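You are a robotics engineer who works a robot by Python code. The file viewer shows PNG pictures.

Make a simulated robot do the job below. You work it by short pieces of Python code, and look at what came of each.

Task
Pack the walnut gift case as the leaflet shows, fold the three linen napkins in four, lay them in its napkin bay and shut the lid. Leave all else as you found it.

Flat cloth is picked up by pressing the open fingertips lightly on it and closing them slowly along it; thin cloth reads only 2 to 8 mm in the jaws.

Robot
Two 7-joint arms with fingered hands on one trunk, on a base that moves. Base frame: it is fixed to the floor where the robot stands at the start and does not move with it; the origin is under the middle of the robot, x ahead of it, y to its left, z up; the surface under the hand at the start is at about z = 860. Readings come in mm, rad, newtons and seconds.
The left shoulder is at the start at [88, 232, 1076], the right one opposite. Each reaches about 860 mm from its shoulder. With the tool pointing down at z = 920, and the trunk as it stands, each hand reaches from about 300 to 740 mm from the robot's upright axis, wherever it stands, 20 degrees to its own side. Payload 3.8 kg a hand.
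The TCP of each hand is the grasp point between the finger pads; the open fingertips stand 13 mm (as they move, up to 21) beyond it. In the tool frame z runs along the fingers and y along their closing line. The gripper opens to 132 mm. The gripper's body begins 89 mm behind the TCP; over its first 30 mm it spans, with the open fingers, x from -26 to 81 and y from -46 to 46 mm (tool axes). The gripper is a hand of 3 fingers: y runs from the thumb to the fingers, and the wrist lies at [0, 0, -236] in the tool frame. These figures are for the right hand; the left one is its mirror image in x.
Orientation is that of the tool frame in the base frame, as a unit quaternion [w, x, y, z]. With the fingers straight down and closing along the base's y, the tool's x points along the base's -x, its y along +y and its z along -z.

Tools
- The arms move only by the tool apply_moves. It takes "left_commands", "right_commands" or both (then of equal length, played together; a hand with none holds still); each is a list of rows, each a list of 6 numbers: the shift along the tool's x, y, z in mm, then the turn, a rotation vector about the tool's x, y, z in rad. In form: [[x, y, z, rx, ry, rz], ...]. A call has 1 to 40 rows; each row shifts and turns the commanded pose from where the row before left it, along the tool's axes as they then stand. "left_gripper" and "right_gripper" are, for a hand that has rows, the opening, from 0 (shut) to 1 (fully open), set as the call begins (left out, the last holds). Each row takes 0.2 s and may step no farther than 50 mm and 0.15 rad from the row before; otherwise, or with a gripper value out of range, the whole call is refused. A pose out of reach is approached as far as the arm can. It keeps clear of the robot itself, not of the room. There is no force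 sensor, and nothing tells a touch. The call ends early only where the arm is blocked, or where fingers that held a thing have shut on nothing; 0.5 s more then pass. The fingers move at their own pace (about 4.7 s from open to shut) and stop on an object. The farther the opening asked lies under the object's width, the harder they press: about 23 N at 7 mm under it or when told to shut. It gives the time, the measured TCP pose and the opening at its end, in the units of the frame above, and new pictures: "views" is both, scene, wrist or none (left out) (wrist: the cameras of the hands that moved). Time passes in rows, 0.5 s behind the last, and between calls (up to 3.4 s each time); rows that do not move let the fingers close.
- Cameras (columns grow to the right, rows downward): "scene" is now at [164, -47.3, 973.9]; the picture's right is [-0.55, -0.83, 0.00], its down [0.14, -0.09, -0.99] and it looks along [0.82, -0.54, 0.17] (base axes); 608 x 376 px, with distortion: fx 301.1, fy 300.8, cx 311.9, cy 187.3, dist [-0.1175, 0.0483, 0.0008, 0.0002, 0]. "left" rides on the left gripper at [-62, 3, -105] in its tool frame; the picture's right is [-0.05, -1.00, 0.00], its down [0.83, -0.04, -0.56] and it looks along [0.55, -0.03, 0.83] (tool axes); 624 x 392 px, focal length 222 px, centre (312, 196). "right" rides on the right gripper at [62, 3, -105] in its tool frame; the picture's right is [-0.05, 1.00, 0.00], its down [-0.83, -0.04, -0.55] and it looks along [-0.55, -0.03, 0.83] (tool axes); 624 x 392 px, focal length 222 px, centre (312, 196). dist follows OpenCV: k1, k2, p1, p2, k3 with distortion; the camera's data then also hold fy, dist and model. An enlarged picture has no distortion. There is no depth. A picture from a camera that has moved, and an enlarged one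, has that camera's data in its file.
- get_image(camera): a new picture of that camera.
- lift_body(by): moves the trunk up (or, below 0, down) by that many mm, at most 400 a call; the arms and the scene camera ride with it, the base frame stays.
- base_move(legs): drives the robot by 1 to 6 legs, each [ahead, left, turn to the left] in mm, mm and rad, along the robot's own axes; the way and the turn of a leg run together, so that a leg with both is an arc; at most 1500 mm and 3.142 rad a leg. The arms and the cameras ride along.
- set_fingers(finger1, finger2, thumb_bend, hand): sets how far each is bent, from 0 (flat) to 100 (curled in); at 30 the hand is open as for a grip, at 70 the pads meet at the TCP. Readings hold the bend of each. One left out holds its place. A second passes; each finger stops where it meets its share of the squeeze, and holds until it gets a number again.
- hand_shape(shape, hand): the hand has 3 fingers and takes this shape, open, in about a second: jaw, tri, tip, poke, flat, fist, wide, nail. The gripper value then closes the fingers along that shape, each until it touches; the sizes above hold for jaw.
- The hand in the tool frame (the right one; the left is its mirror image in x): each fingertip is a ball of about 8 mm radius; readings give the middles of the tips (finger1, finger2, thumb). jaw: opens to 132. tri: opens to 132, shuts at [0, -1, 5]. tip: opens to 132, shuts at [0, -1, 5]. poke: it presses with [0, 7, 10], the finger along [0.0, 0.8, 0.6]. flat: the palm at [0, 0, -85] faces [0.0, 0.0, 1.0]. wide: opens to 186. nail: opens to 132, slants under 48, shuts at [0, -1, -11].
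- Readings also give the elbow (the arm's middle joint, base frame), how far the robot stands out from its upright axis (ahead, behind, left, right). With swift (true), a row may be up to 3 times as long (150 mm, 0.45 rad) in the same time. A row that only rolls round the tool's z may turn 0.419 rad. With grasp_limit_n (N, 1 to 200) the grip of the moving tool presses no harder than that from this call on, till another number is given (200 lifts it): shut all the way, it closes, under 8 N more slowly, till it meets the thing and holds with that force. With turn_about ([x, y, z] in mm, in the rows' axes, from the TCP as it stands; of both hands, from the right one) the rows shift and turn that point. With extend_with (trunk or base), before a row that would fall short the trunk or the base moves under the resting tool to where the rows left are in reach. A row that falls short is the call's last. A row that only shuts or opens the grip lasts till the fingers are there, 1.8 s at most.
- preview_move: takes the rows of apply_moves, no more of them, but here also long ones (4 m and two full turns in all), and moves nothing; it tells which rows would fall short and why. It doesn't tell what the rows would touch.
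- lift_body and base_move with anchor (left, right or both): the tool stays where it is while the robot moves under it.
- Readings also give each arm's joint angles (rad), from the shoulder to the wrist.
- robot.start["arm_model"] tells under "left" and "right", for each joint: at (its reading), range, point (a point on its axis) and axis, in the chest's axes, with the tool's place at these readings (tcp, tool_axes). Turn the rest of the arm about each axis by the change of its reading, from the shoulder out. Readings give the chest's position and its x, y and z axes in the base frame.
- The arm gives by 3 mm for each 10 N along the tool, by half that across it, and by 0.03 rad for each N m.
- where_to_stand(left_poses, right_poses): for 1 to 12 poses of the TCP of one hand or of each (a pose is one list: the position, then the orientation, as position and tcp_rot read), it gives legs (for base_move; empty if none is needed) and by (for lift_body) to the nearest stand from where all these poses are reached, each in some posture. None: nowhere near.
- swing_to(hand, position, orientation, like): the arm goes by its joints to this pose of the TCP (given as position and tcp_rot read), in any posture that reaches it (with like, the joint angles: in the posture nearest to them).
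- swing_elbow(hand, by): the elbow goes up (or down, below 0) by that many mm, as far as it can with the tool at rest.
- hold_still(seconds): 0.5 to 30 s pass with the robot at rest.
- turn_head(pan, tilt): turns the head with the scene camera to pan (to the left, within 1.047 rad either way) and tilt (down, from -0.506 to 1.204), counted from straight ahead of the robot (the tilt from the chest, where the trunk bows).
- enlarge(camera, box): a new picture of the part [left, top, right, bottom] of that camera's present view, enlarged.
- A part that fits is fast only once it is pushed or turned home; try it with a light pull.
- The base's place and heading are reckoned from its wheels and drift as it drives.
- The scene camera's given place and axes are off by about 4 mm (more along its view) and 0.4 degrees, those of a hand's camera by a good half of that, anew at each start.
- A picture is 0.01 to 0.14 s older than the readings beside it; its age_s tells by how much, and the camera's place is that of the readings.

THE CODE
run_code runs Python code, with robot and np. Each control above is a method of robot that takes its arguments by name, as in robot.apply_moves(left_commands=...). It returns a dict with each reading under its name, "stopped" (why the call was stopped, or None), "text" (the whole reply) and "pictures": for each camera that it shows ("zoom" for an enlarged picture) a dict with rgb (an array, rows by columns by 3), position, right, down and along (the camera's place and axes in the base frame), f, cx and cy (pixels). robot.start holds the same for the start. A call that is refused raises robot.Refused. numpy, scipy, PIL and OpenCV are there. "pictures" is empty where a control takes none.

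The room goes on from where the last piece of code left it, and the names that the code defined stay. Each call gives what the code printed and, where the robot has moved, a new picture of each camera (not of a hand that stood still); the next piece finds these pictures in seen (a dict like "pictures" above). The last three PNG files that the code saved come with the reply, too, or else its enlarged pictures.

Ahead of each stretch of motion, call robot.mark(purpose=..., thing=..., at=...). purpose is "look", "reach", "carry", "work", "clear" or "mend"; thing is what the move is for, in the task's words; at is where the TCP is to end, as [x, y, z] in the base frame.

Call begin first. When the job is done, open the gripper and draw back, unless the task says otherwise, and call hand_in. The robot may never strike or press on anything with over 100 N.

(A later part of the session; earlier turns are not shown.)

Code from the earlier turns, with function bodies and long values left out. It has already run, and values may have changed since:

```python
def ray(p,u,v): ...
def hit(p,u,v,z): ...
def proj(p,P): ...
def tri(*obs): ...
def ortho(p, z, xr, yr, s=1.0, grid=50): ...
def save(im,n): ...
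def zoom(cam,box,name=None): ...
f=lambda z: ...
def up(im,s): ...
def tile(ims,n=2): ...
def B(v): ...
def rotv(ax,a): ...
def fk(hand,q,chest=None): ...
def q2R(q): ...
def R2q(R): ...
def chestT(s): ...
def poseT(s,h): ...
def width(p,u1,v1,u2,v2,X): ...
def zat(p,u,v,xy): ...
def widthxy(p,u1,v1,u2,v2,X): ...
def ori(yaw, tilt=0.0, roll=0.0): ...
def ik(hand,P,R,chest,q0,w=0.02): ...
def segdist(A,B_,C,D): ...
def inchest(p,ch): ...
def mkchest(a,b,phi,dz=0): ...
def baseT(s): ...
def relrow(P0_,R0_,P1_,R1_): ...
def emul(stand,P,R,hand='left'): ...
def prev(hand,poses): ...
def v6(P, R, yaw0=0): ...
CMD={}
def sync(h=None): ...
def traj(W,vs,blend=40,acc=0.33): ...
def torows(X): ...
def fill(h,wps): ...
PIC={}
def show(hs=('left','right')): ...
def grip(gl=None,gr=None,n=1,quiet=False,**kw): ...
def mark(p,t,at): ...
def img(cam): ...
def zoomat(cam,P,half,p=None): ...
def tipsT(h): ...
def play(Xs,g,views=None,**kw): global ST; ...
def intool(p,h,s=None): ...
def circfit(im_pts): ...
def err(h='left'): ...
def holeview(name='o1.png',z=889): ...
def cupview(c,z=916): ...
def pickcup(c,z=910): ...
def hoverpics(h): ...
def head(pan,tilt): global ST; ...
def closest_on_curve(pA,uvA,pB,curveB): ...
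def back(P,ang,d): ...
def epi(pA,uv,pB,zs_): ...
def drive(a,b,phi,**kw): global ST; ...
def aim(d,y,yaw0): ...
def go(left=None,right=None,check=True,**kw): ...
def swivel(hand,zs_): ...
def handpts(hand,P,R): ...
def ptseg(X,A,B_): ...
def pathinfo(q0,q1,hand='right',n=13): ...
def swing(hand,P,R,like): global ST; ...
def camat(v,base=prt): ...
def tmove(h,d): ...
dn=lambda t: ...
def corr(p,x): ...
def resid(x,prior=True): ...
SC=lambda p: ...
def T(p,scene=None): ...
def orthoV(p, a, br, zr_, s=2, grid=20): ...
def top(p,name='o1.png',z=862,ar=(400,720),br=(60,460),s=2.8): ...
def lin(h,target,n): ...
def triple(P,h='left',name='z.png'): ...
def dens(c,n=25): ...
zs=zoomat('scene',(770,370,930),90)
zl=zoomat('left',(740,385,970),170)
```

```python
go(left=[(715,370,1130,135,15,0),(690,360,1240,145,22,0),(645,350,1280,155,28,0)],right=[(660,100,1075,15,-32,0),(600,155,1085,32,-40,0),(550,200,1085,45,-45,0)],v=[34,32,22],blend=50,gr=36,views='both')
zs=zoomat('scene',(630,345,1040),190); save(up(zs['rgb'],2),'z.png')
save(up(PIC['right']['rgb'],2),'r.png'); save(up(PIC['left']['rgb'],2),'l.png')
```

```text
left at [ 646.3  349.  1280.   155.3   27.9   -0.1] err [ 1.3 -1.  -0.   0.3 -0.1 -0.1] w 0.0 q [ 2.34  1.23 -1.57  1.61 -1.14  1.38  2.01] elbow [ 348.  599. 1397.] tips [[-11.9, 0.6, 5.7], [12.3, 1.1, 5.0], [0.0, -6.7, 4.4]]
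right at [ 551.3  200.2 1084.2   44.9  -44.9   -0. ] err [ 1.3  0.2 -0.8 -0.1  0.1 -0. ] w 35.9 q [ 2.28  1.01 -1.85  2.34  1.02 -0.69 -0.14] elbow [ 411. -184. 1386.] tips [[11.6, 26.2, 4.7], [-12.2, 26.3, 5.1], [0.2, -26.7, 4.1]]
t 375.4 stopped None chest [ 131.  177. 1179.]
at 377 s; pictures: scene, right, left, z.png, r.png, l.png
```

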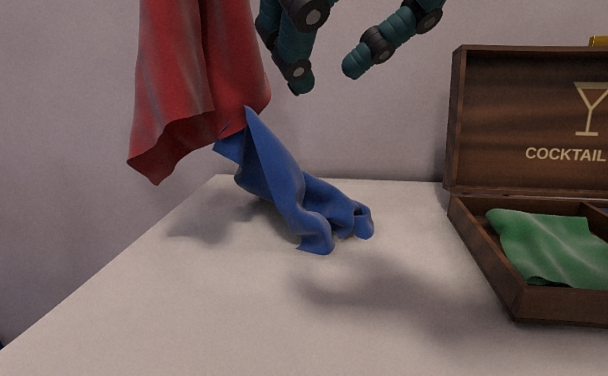

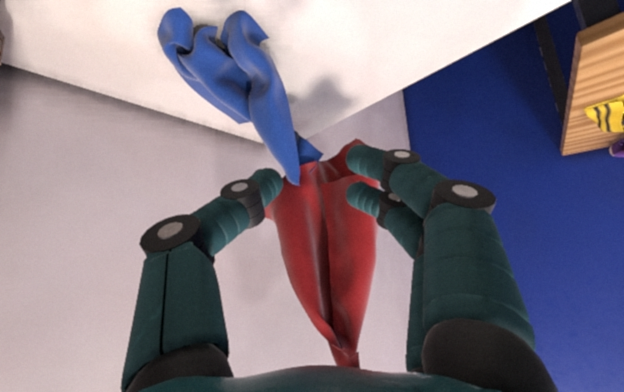

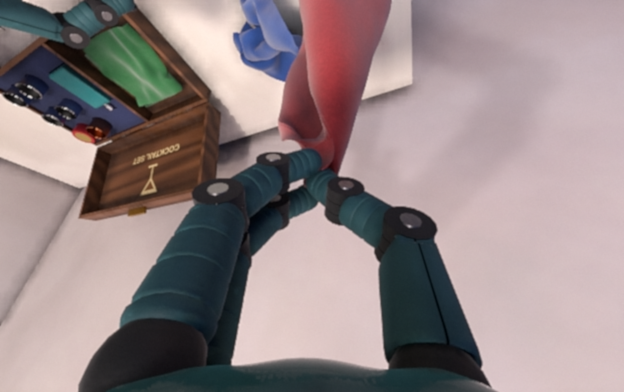

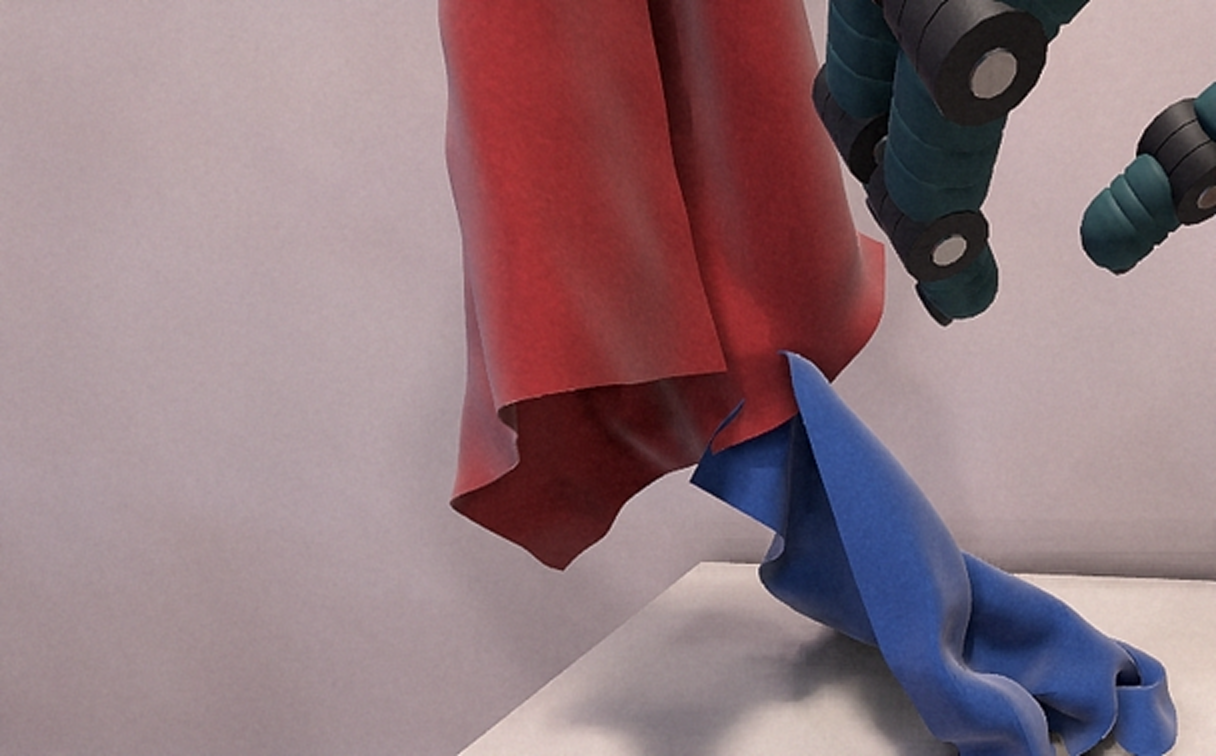

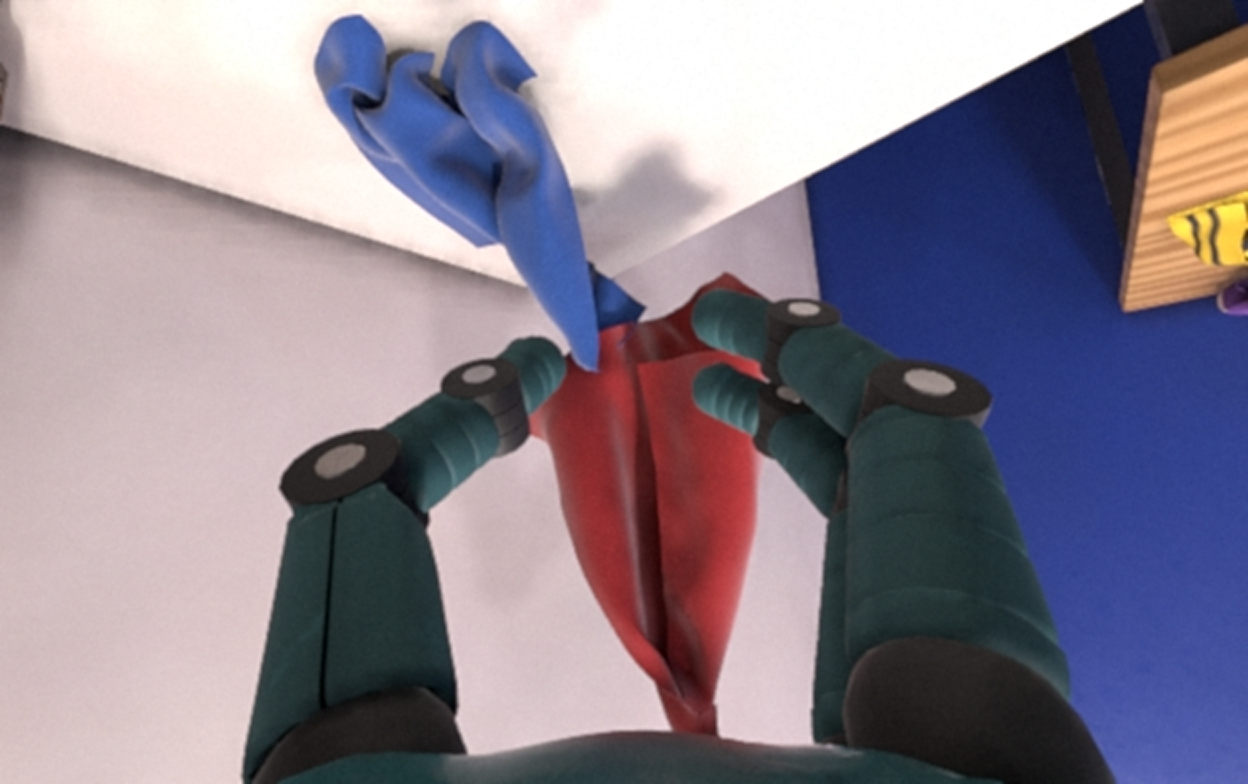

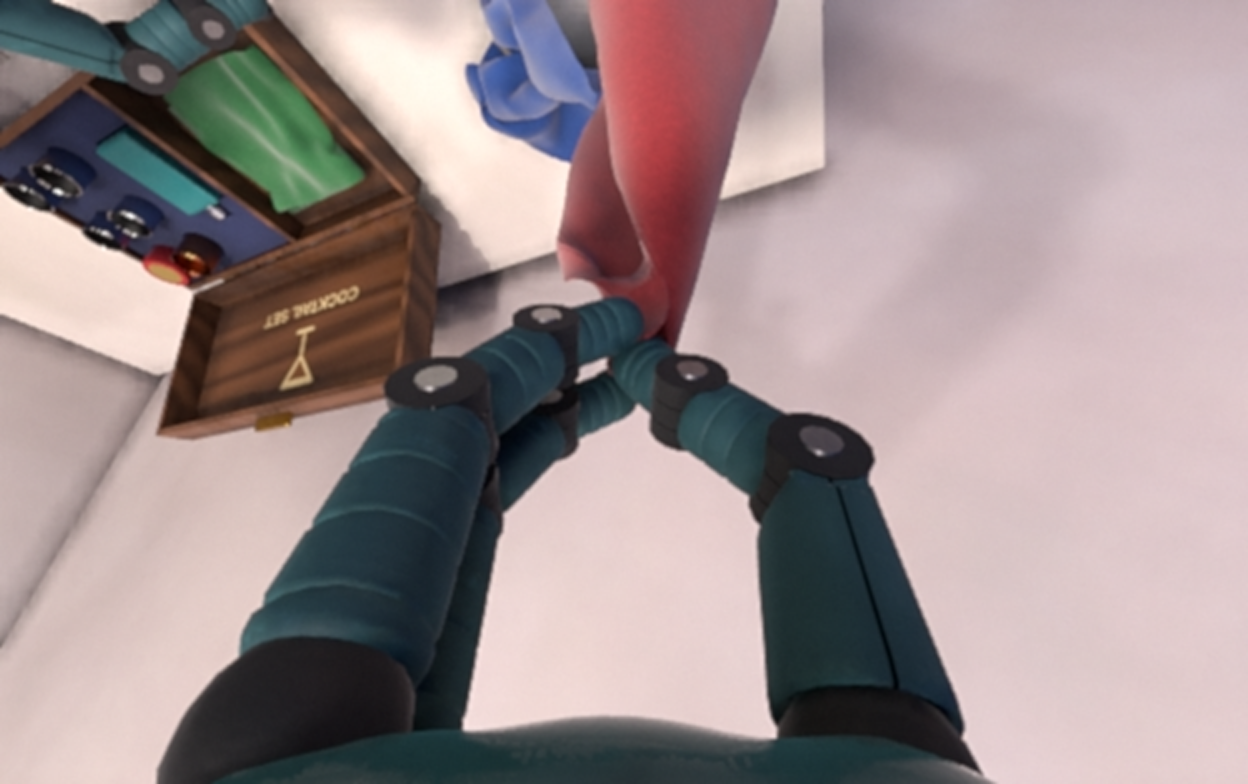

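```python
ps=img('scene'); pr=img('right')
zs2=T(zoom('scene',[195,85,295,147+20]))
zs2=T(zoom('scene',[180,90,300,164])); save(up(zs2['rgb'],2),'z.png')
zr2=T(zoom('right',[245,115,385,203])); save(up(zr2['rgb'],2),'zr.png')
```

```text
at 379 s; pictures: z.png, zr.png
```

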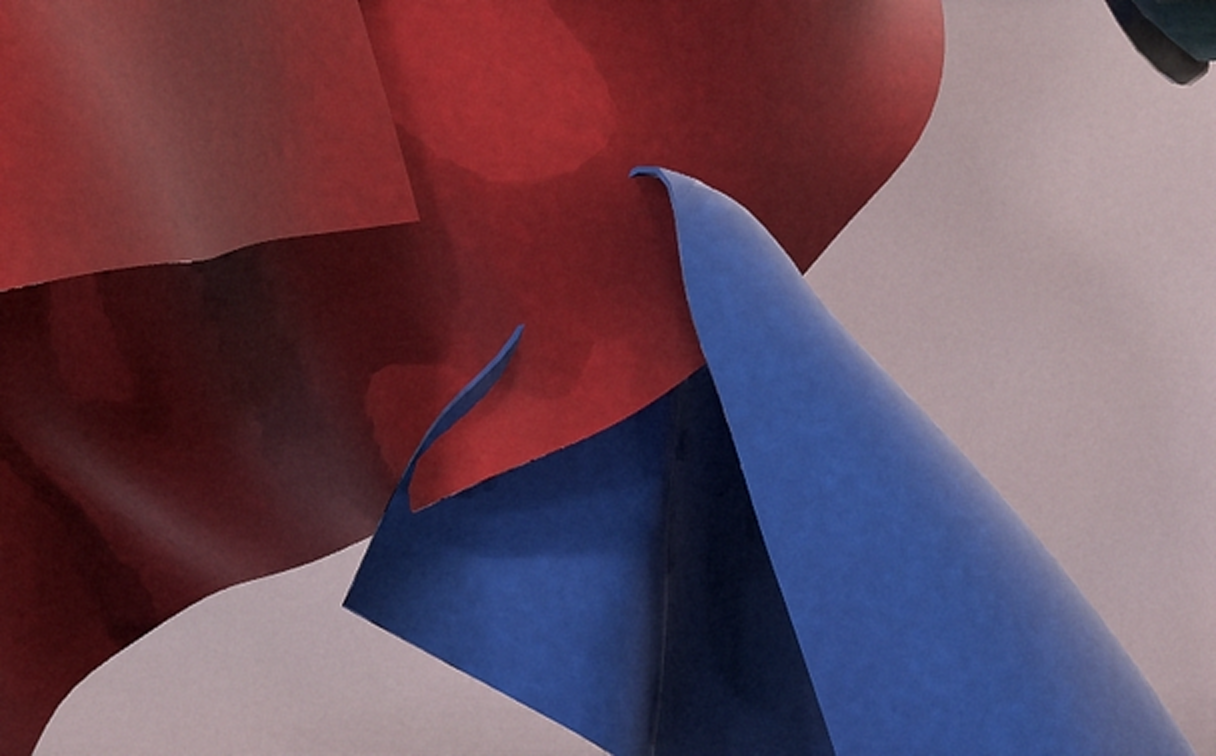

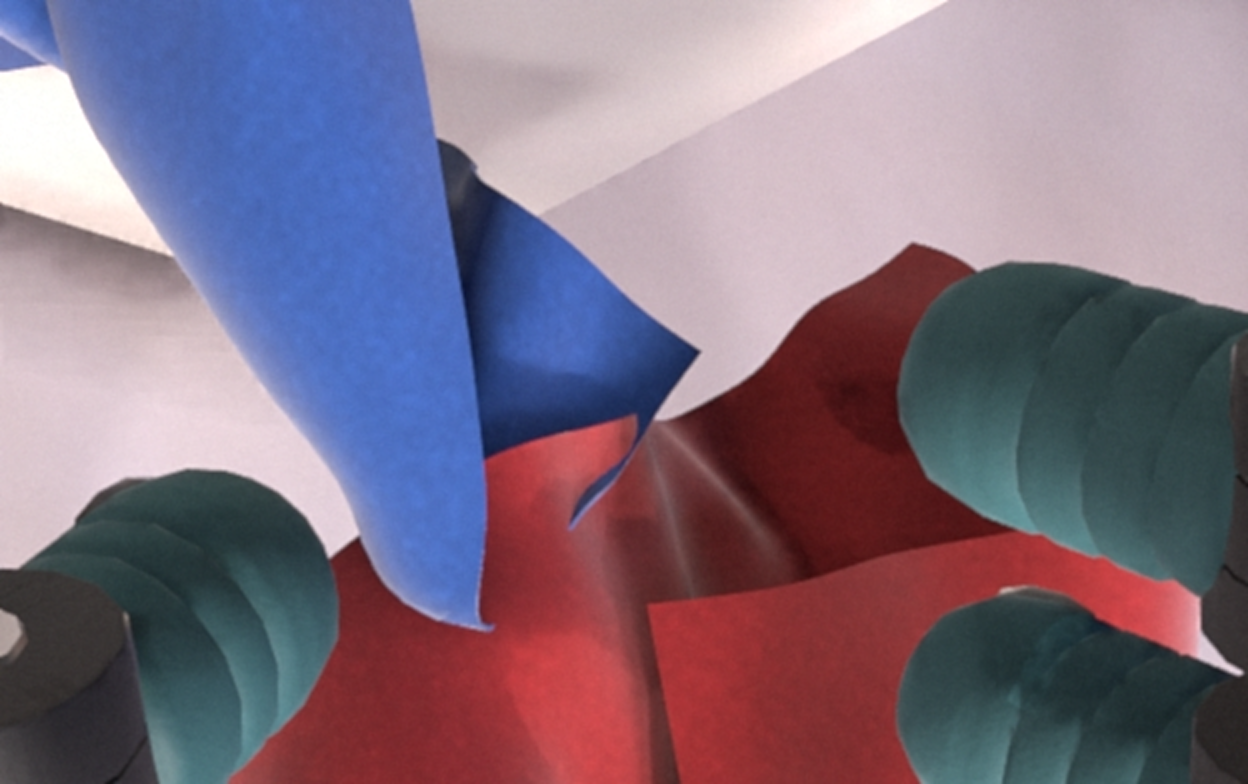

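```python
def t2(a,b,pa=None,pb=None): return tri((pa or zs2,a[0]/2,a[1]/2),(pb or zr2,b[0]/2,b[1]/2))
for n,a_,b_ in [('blue corner',(345,605),(698,350)),('x1',(522,325),(570,528)),('x2',(630,172),(493,628)),('red hem x',(412,512),(636,414)),('red corner',(418,221),(649,604))]:
    print(n,t2(a_,b_))
print('low',tri((zs,563/2,570/2),(zr2,913/2,243/2)))
# blue lower edge from the corner
cb=np.array([(698,350),(620,292),(560,240),(500,195),(476,175),(470,155),(445,140)])/2
for u,v in [(430,652),(520,703),(605,752)]:
    res=[tri((zs2,u/2,v/2),(zr2,a_,b_)) for a_,b_ in dens(cb,10)]
    print(min(res,key=lambda r:r[1][0]))
save(up(ps['rgb'],2),'s.png')
```

```text
blue corner (array([690.48, 358.08, 984.57]), [1.8, 1.8])
x1 (array([ 699.06,  333.91, 1019.12]), [1.7, 1.7])
x2 (array([ 702.34,  319.23, 1037.61]), [1.6, 1.6])
red hem x (array([700.69, 352.18, 994.56]), [1.7, 1.7])
red corner (array([ 689.02,  341.63, 1033.18]), [1.6, 1.6])
low (array([690.62, 422.31, 945.13]), [1.1, 1.1])
(array([690.99, 348.44, 979.87]), [0.2, 0.2])
(array([695.09, 339.02, 972.4 ]), [0.2, 0.2])
(array([699.83, 329.91, 964.3 ]), [0.0, 0.0])
at 379 s; pictures: s.png
```

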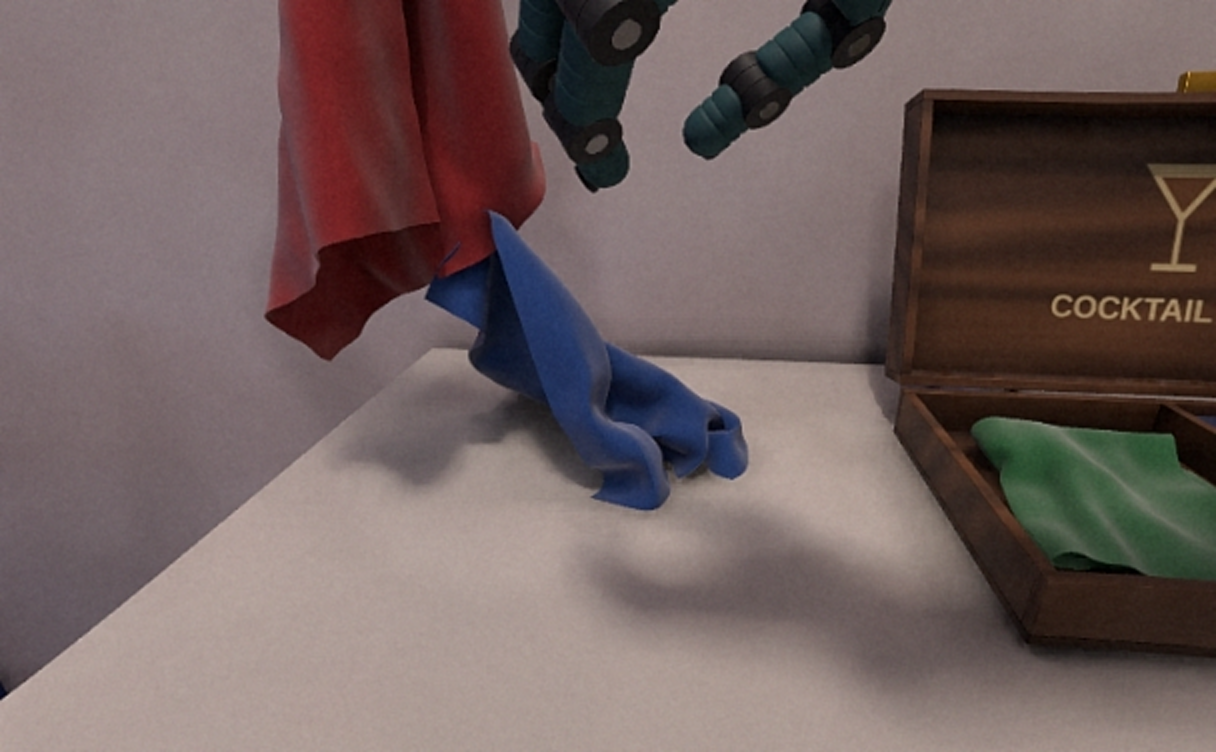

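```python
zs3=T(zoom('scene',[200,95,400,219+40])); 
zs3=T(zoom('scene',[170,100,420,255])); save(up(zs3['rgb'],2),'z.png')
zr3=T(zoom('right',[100,0,420,201])); save(up(zr3['rgb'],2),'zr.png')
```

```text
at 379 s; pictures: z.png, zr.png
```

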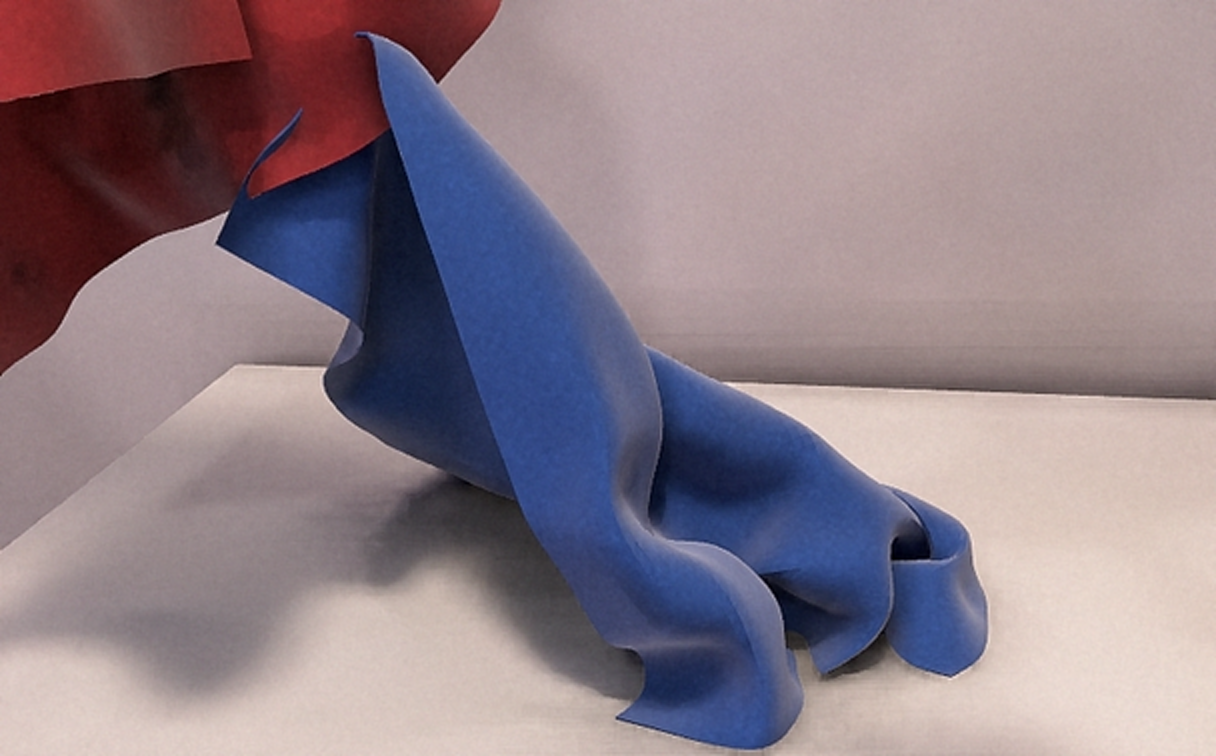

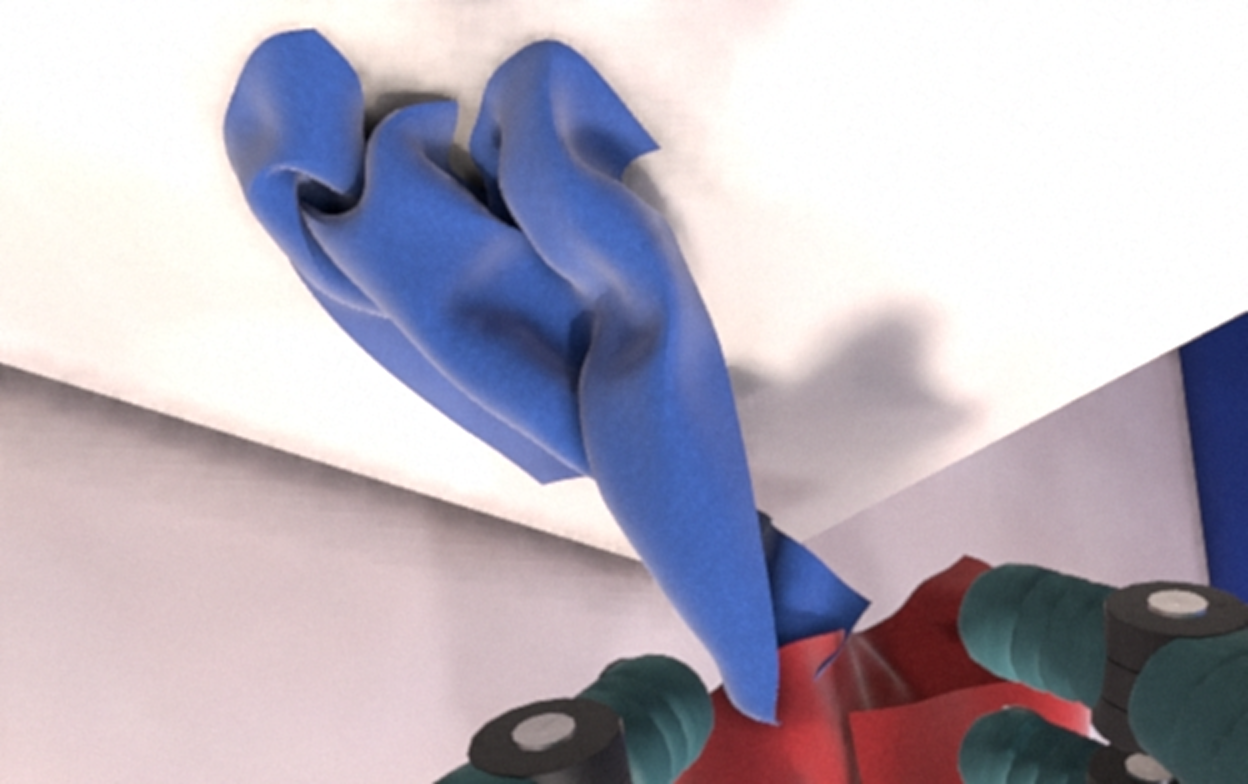

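```python
def curve_tri(pa,pts,pb,cur):
    Dn=dens(np.array(cur)/2,12); out=[]
    for u,v in pts:
        res=[tri((pa,u/2,v/2),(pb,a_,b_)) for a_,b_ in Dn]
        r=min(res,key=lambda r:r[1][0]); out.append(r[0]); print((u,v),np.round(r[0]),r[1][0])
    return np.array(out)
print('edge'); curve_tri(zs3,[(390,130),(420,210),(450,305),(485,410),(515,497),(565,578),(610,645),(617,717)],zr3,[(778,690),(776,620),(765,550),(750,470),(732,385),(710,320),(685,260),(665,220),(622,182),(635,158),(658,149)])
print('side'); curve_tri(zs3,[(440,88),(500,160),(560,228),(610,295),(645,348)],zr3,[(730,690),(700,640),(655,580),(620,525),(595,475),(582,420),(580,375)])
print(t2((617,717),(658,149),zs3,zr3),t2((822,675),(457,101),zs3,zr3),t2((950,676),(315,30),zs3,zr3))
```

```text
edge
(390, 130) [ 693.  309. 1017.] 0.0
(420, 210) [683. 300. 998.] 0.3
(450, 305) [680. 293. 974.] 0.3
(485, 410) [679. 285. 946.] 0.1
(515, 497) [679. 279. 921.] 0.0
(565, 578) [677. 266. 898.] 0.1
(610, 645) [679. 254. 877.] 0.0
(617, 717) [717. 260. 827.] 0.0
side
(440, 88) [ 709.  300. 1025.] 0.1
(500, 160) [ 710.  285. 1005.] 0.4
(560, 228) [714. 271. 987.] 0.2
(610, 295) [717. 258. 967.] 0.3
(645, 348) [715. 248. 952.] 0.2
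(array([677.89, 251.56, 852.72]), [1.4, 1.4]) (array([701.65, 194.1 , 855.66]), [1.4, 1.4]) (array([707.78, 156.34, 854.02]), [1.4, 1.4])
at 379 s; pictures: none, as the robot has not moved
```

```python
mark('mend','blue napkin',(706,289,977))
A=(45,-45,0)
go(right=[back((706,289,977),A,70),(706,289,977)+A],v=[32,16],blend=30,gr=60,views='both')
save(up(zoomat('scene',(700,290,975),110)['rgb'],2),'z.png'); save(up(PIC['right']['rgb'],2),'r.png')
```

```text
right at [707.7 289.2 976.5  44.8 -45.    0.1] err [ 1.7  0.2 -0.5 -0.2  0.   0.1] w 59.2 q [ 2.02  0.55 -1.94  1.6   1.06 -0.44 -0.36] elbow [ 487.  -66. 1294.] tips [[11.8, 38.2, 4.6], [-12.2, 37.8, 5.2], [0.1, -39.7, 4.0]]
t 381.5 stopped None chest [ 131.  177. 1179.]
at 382 s; pictures: scene, right, z.png, r.png
```

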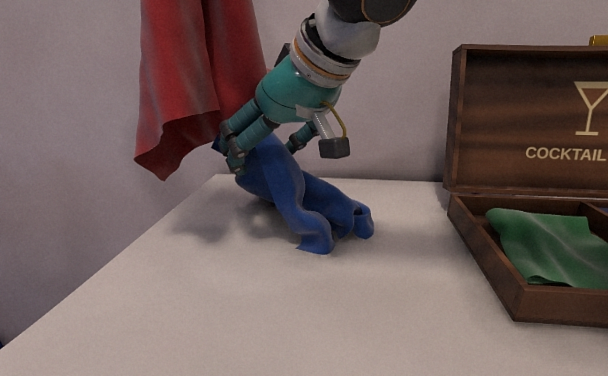

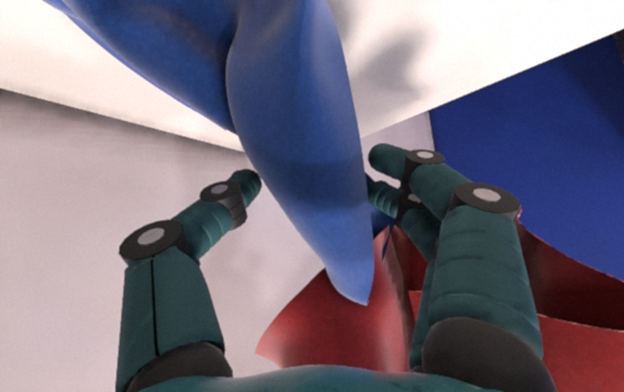

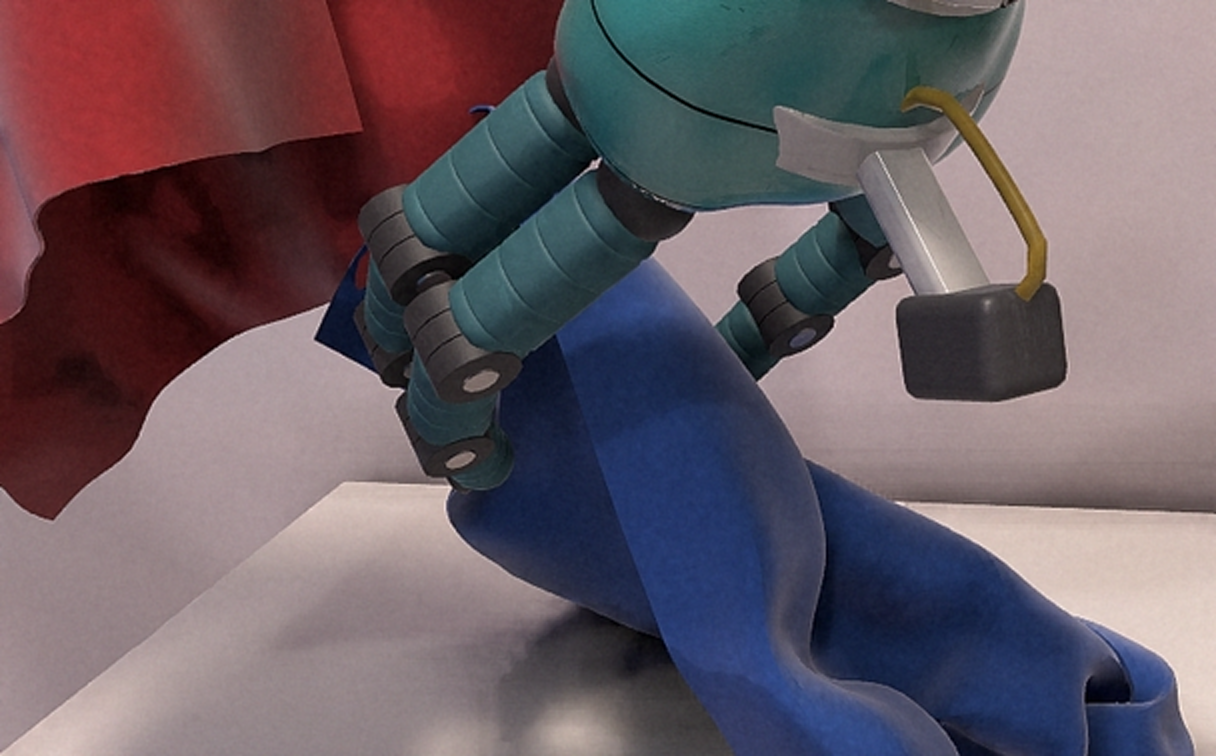

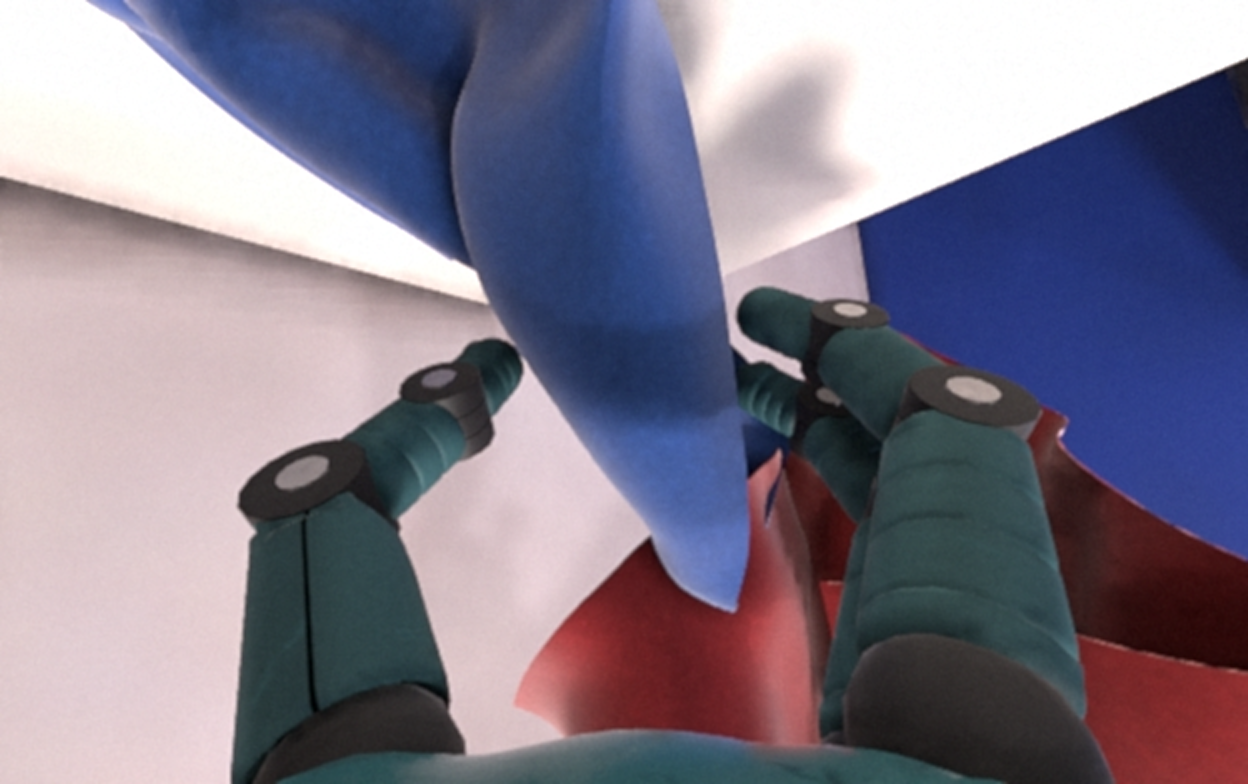

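```python
grip(gr=0,n=10)
go(left=[(645,352,1300,155,28,0)],right=[(725,255,945,42,-42,0)],v=7,views='both')
save(up(zoomat('scene',(700,300,1000),130)['rgb'],2),'z.png'); save(up(PIC['right']['rgb'],2),'r.png')
```

```text
right at [707.6 289.  976.7  44.8 -45.    0.1] err [ 1.6  0.  -0.3 -0.2  0.   0.1] w 0.0 q [ 2.02  0.55 -1.93  1.6   1.06 -0.44 -0.36] elbow [ 487.  -66. 1294.] tips [[12.3, 3.3, 6.4], [-11.5, 2.2, 6.2], [-0.7, -4.3, 4.0]]
t 386.8 stopped None chest [ 131.  177. 1179.]
left at [ 647.8  351.  1296.1  155.2   27.7   -0.1] err [ 2.8 -1.  -3.9  0.2 -0.3 -0.1] w 0.0 q [ 2.36  1.22 -1.56  1.55 -1.13  1.43  1.99] elbow [ 349.  594. 1401.] tips [[-11.8, 1.3, 6.1], [11.8, -3.2, 2.4], [-0.2, -4.6, 2.9]]
right at [725.9 257.6 948.7  42.3 -42.2   0.2] err [ 0.9  2.6  3.7  0.3 -0.2  0.2] w 0.0 q [ 1.99  0.56 -1.99  1.55  1.13 -0.4  -0.43] elbow [ 489.  -72. 1285.] tips [[12.3, 3.3, 6.4], [-12.0, 4.3, 5.3], [0.1, -3.0, 3.9]]
t 389.0 stopped None chest [ 131.  177. 1179.]
at 390 s; pictures: scene, right, left, z.png, r.png
```

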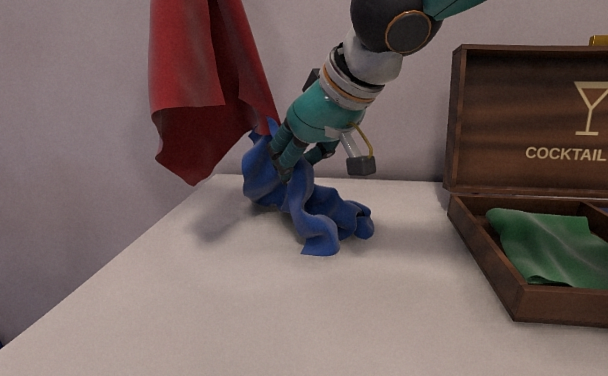

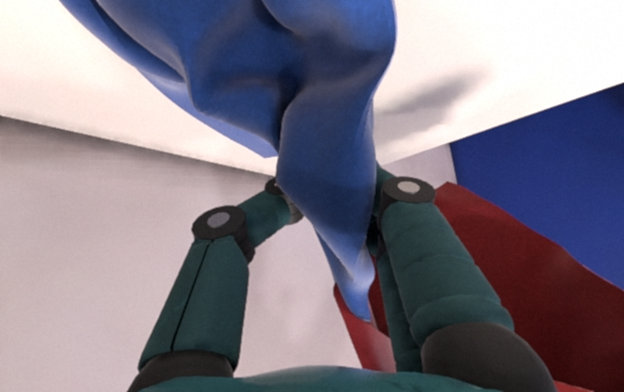

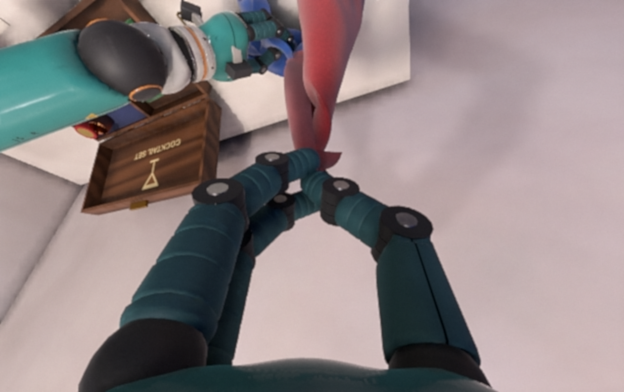

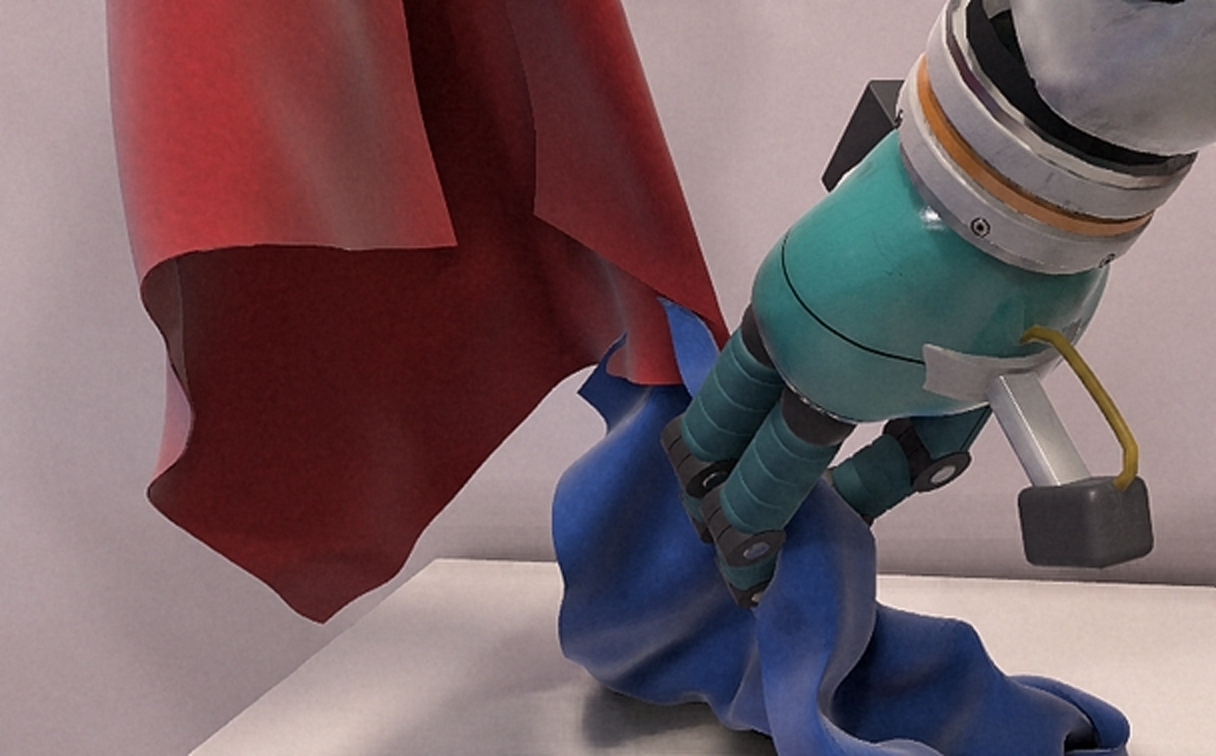

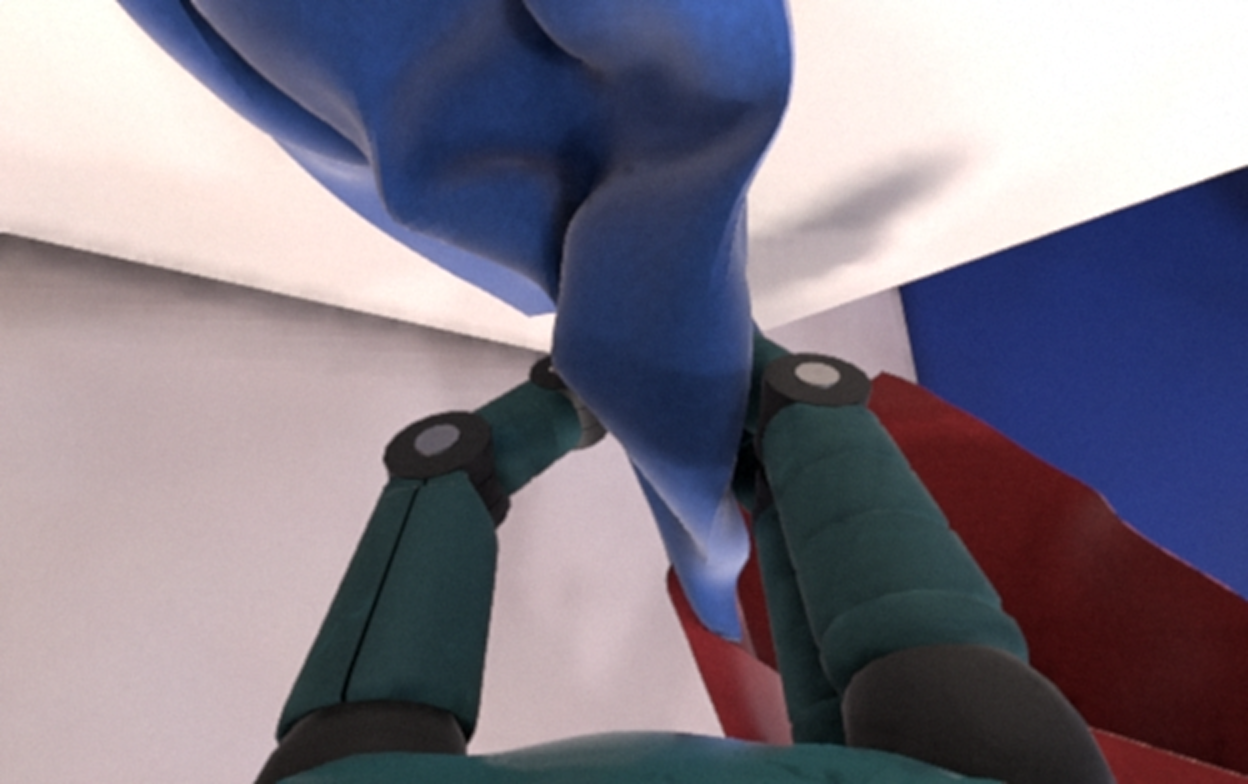

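```python
zs2=T(zoom('scene',[225,98,305,148])); save(up(zs2['rgb'],2),'z.png')
zr2=T(zoom('right',[290,245,430,333])); save(up(zr2['rgb'],2),'zr.png')
zl2=T(zoom('left',[220,20,420,200-54])); zl2=T(zoom('left',[180,20,440,183]));save(up(zl2['rgb'],2),'zl.png')
```

```text
at 392 s; pictures: z.png, zr.png, zl.png
```

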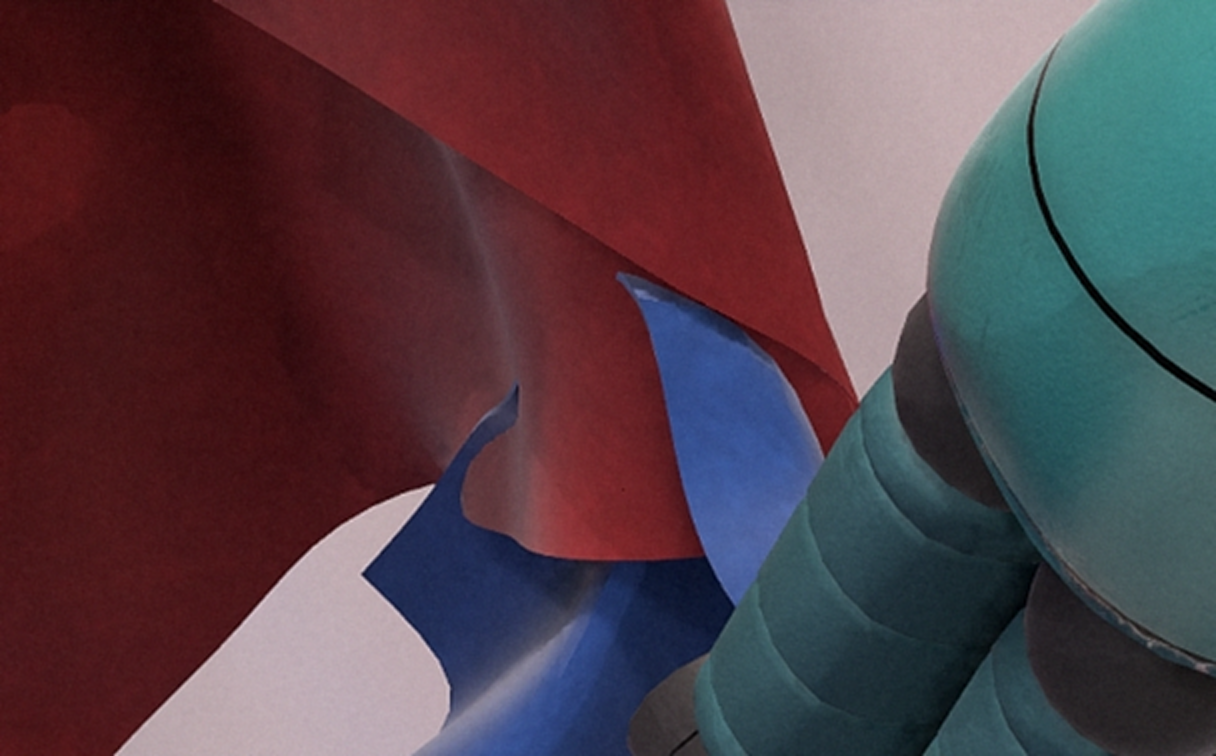

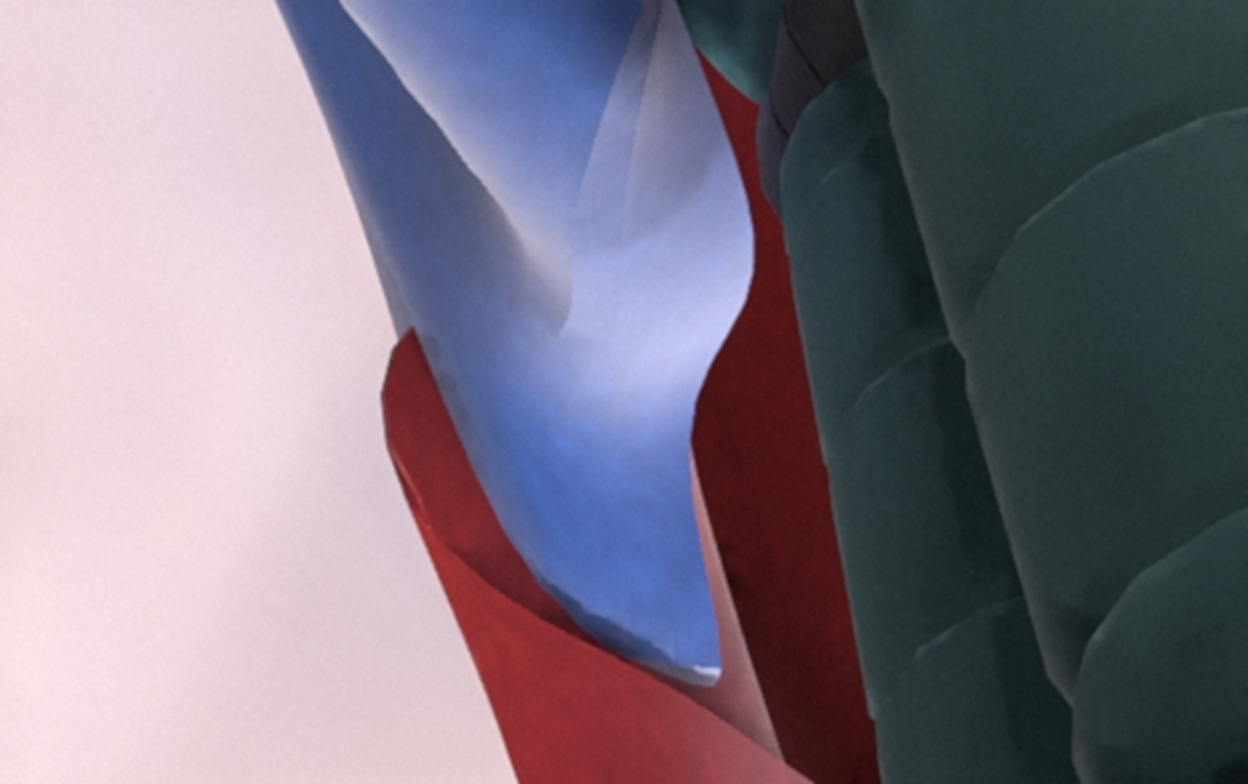

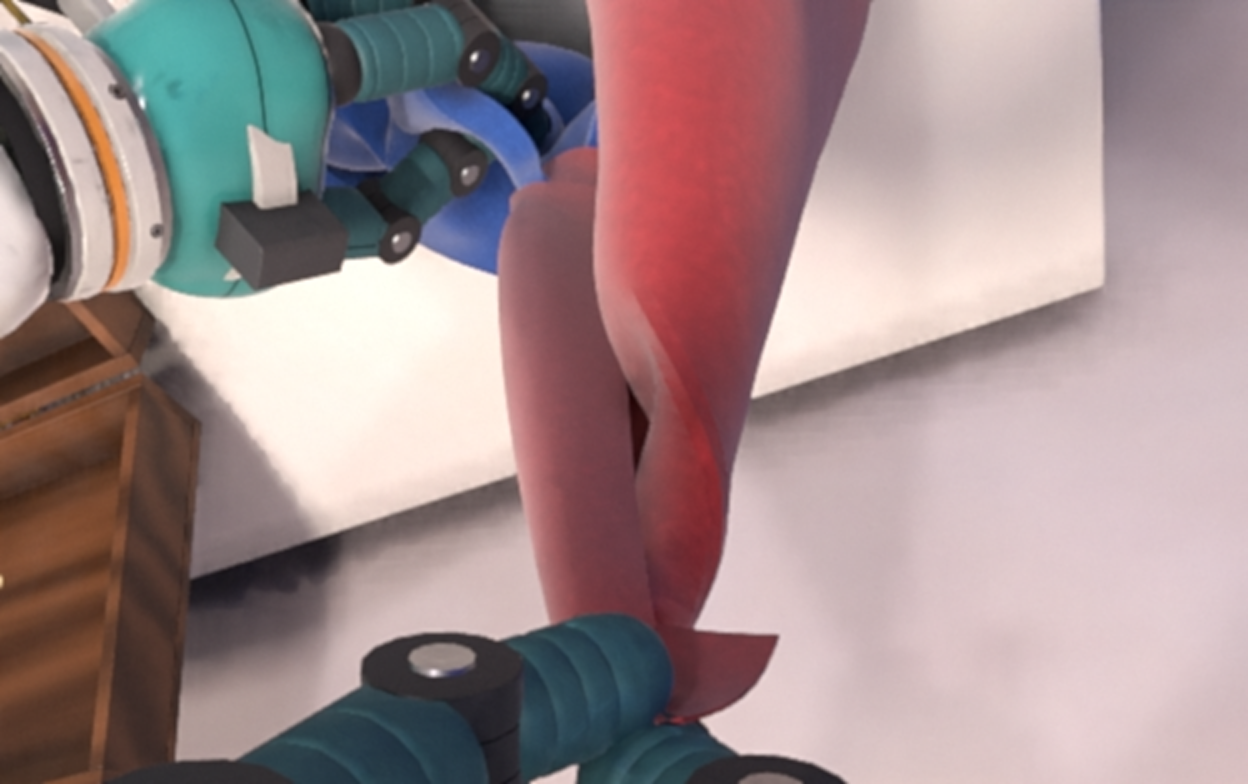

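```python
for dz in (1312,1324):
    go(left=[(643,356,dz,155,28,0)],right=[CMD['right'].copy()],v=6)
    el=err('left'); print(el)
    if abs(el[2])<2 or abs(el[2])>12: break
save(up(zoomat('scene',(710,290,1000),90)['rgb'],2),'z.png')
```

```text
left at [ 645.7  353.8 1306.2  155.1   27.6   -0.1] err [ 2.7 -2.2 -5.8  0.1 -0.4 -0.1] w 0.0 q [ 2.37  1.22 -1.55  1.52 -1.12  1.45  1.97] elbow [ 347.  594. 1403.] tips [[-11.4, 2.6, 6.1], [12.2, -2.0, 3.2], [0.2, -1.9, 3.1]]
right at [725.3 258.4 951.2  42.4 -42.4   0.1] err [ 0.3  3.4  6.2  0.4 -0.4  0.1] w 0.0 q [ 1.99  0.56 -1.99  1.55  1.13 -0.41 -0.42] elbow [ 489.  -72. 1285.] tips [[12.3, 2.1, 6.1], [-12.0, 4.3, 5.3], [0.1, -3.0, 3.9]]
t 392.6 stopped None chest [ 131.  177. 1179.]
[ 2.66 -2.16 -5.8   0.15 -0.44 -0.08]
NOTE ['stopped in row 3 (left hand): the arm was blocked; the commanded pose is now the measured one']
left at [ 647.4  354.2 1311.   155.2   28.2   -0.1] err [  4.4  -1.8 -13.    0.2   0.2  -0.1] w 0.0 q [ 2.37  1.22 -1.54  1.52 -1.12  1.46  1.97] elbow [ 348.  593. 1404.] tips [[-11.6, -5.7, 3.5], [12.0, -1.4, 3.2], [0.1, -1.1, 2.4]]
right at [725.5 258.4 950.3  42.5 -42.4   0. ] err [ 0.5  3.4  5.3  0.5 -0.4  0. ] w 0.0 q [ 1.99  0.56 -1.99  1.55  1.13 -0.4  -0.43] elbow [ 489.  -72. 1285.] tips [[12.3, 2.1, 6.1], [-12.0, 4.3, 5.3], [0.1, -3.0, 3.9]]
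t 393.8 stopped stopped in row 3 (left hand): the arm was blocked; the commanded pose is now the measured one chest [ 131.  177. 1179.]
Traceback (most recent call last):
  File "code142", line 3, in <module>
    go(left=[(643,356,dz,155,28,0)],right=[CMD['right'].copy()],v=6)
    ~~^^^^^^^^^^^^^^^^^^^^^^^^^^^^^^^^^^^^^^^^^^^^^^^^^^^^^^^^^^^^^^
  File "code60", line 12, in go
    return _go(left=left,right=right,**kw)
  File "code17", line 80, in go
    play(Xs,dict(left=gl,right=gr),views,**kw)
    ~~~~^^^^^^^^^^^^^^^^^^^^^^^^^^^^^^^^^^^^^^
  File "code20", line 17, in play
    show(Xs.keys()); raise RuntimeError('stopped: '+str(ST['stopped']))
                     ^^^^^^^^^^^^^^^^^^^^^^^^^^^^^^^^^^^^^^^^^^^^^^^^^^
RuntimeError: stopped: stopped in row 3 (left hand): the arm was blocked; the commanded pose is now the measured one
at 394 s; pictures: scene, left
```

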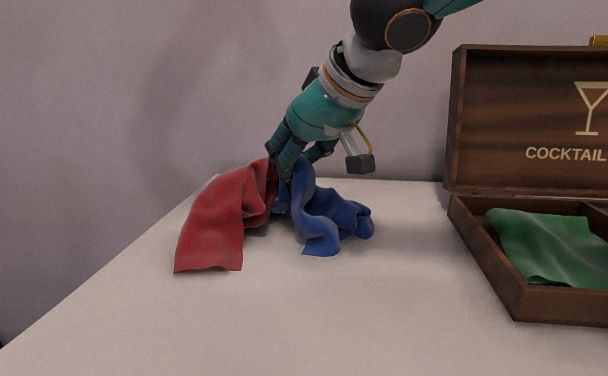

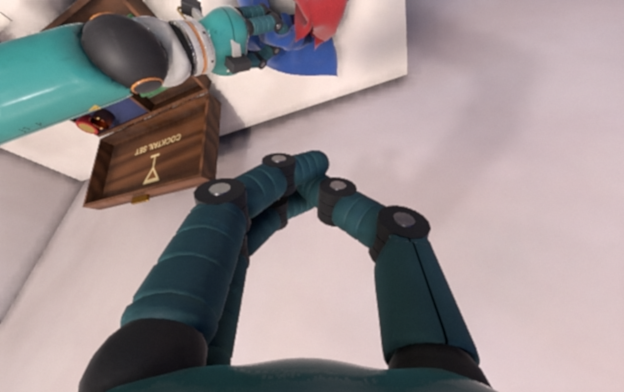

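```python
sync('left'); print(CMD)
ps=img('scene')
zs2=T(zoom('scene',[165,135,385,272])); save(up(zs2['rgb'],2),'z.png')
save(up(img('right')['rgb'],2),'r.png')
zl2=T(zoom('left',[220,0,380,100]));save(up(zl2['rgb'],2),'zl.png')
```

```text
{'left': array([ 647.44,  354.25, 1311.  ,  155.21,   28.19,   -0.08]), 'right': array([725., 255., 945.,  42., -42.,   0.])}
at 395 s; pictures: z.png, r.png, zl.png
```

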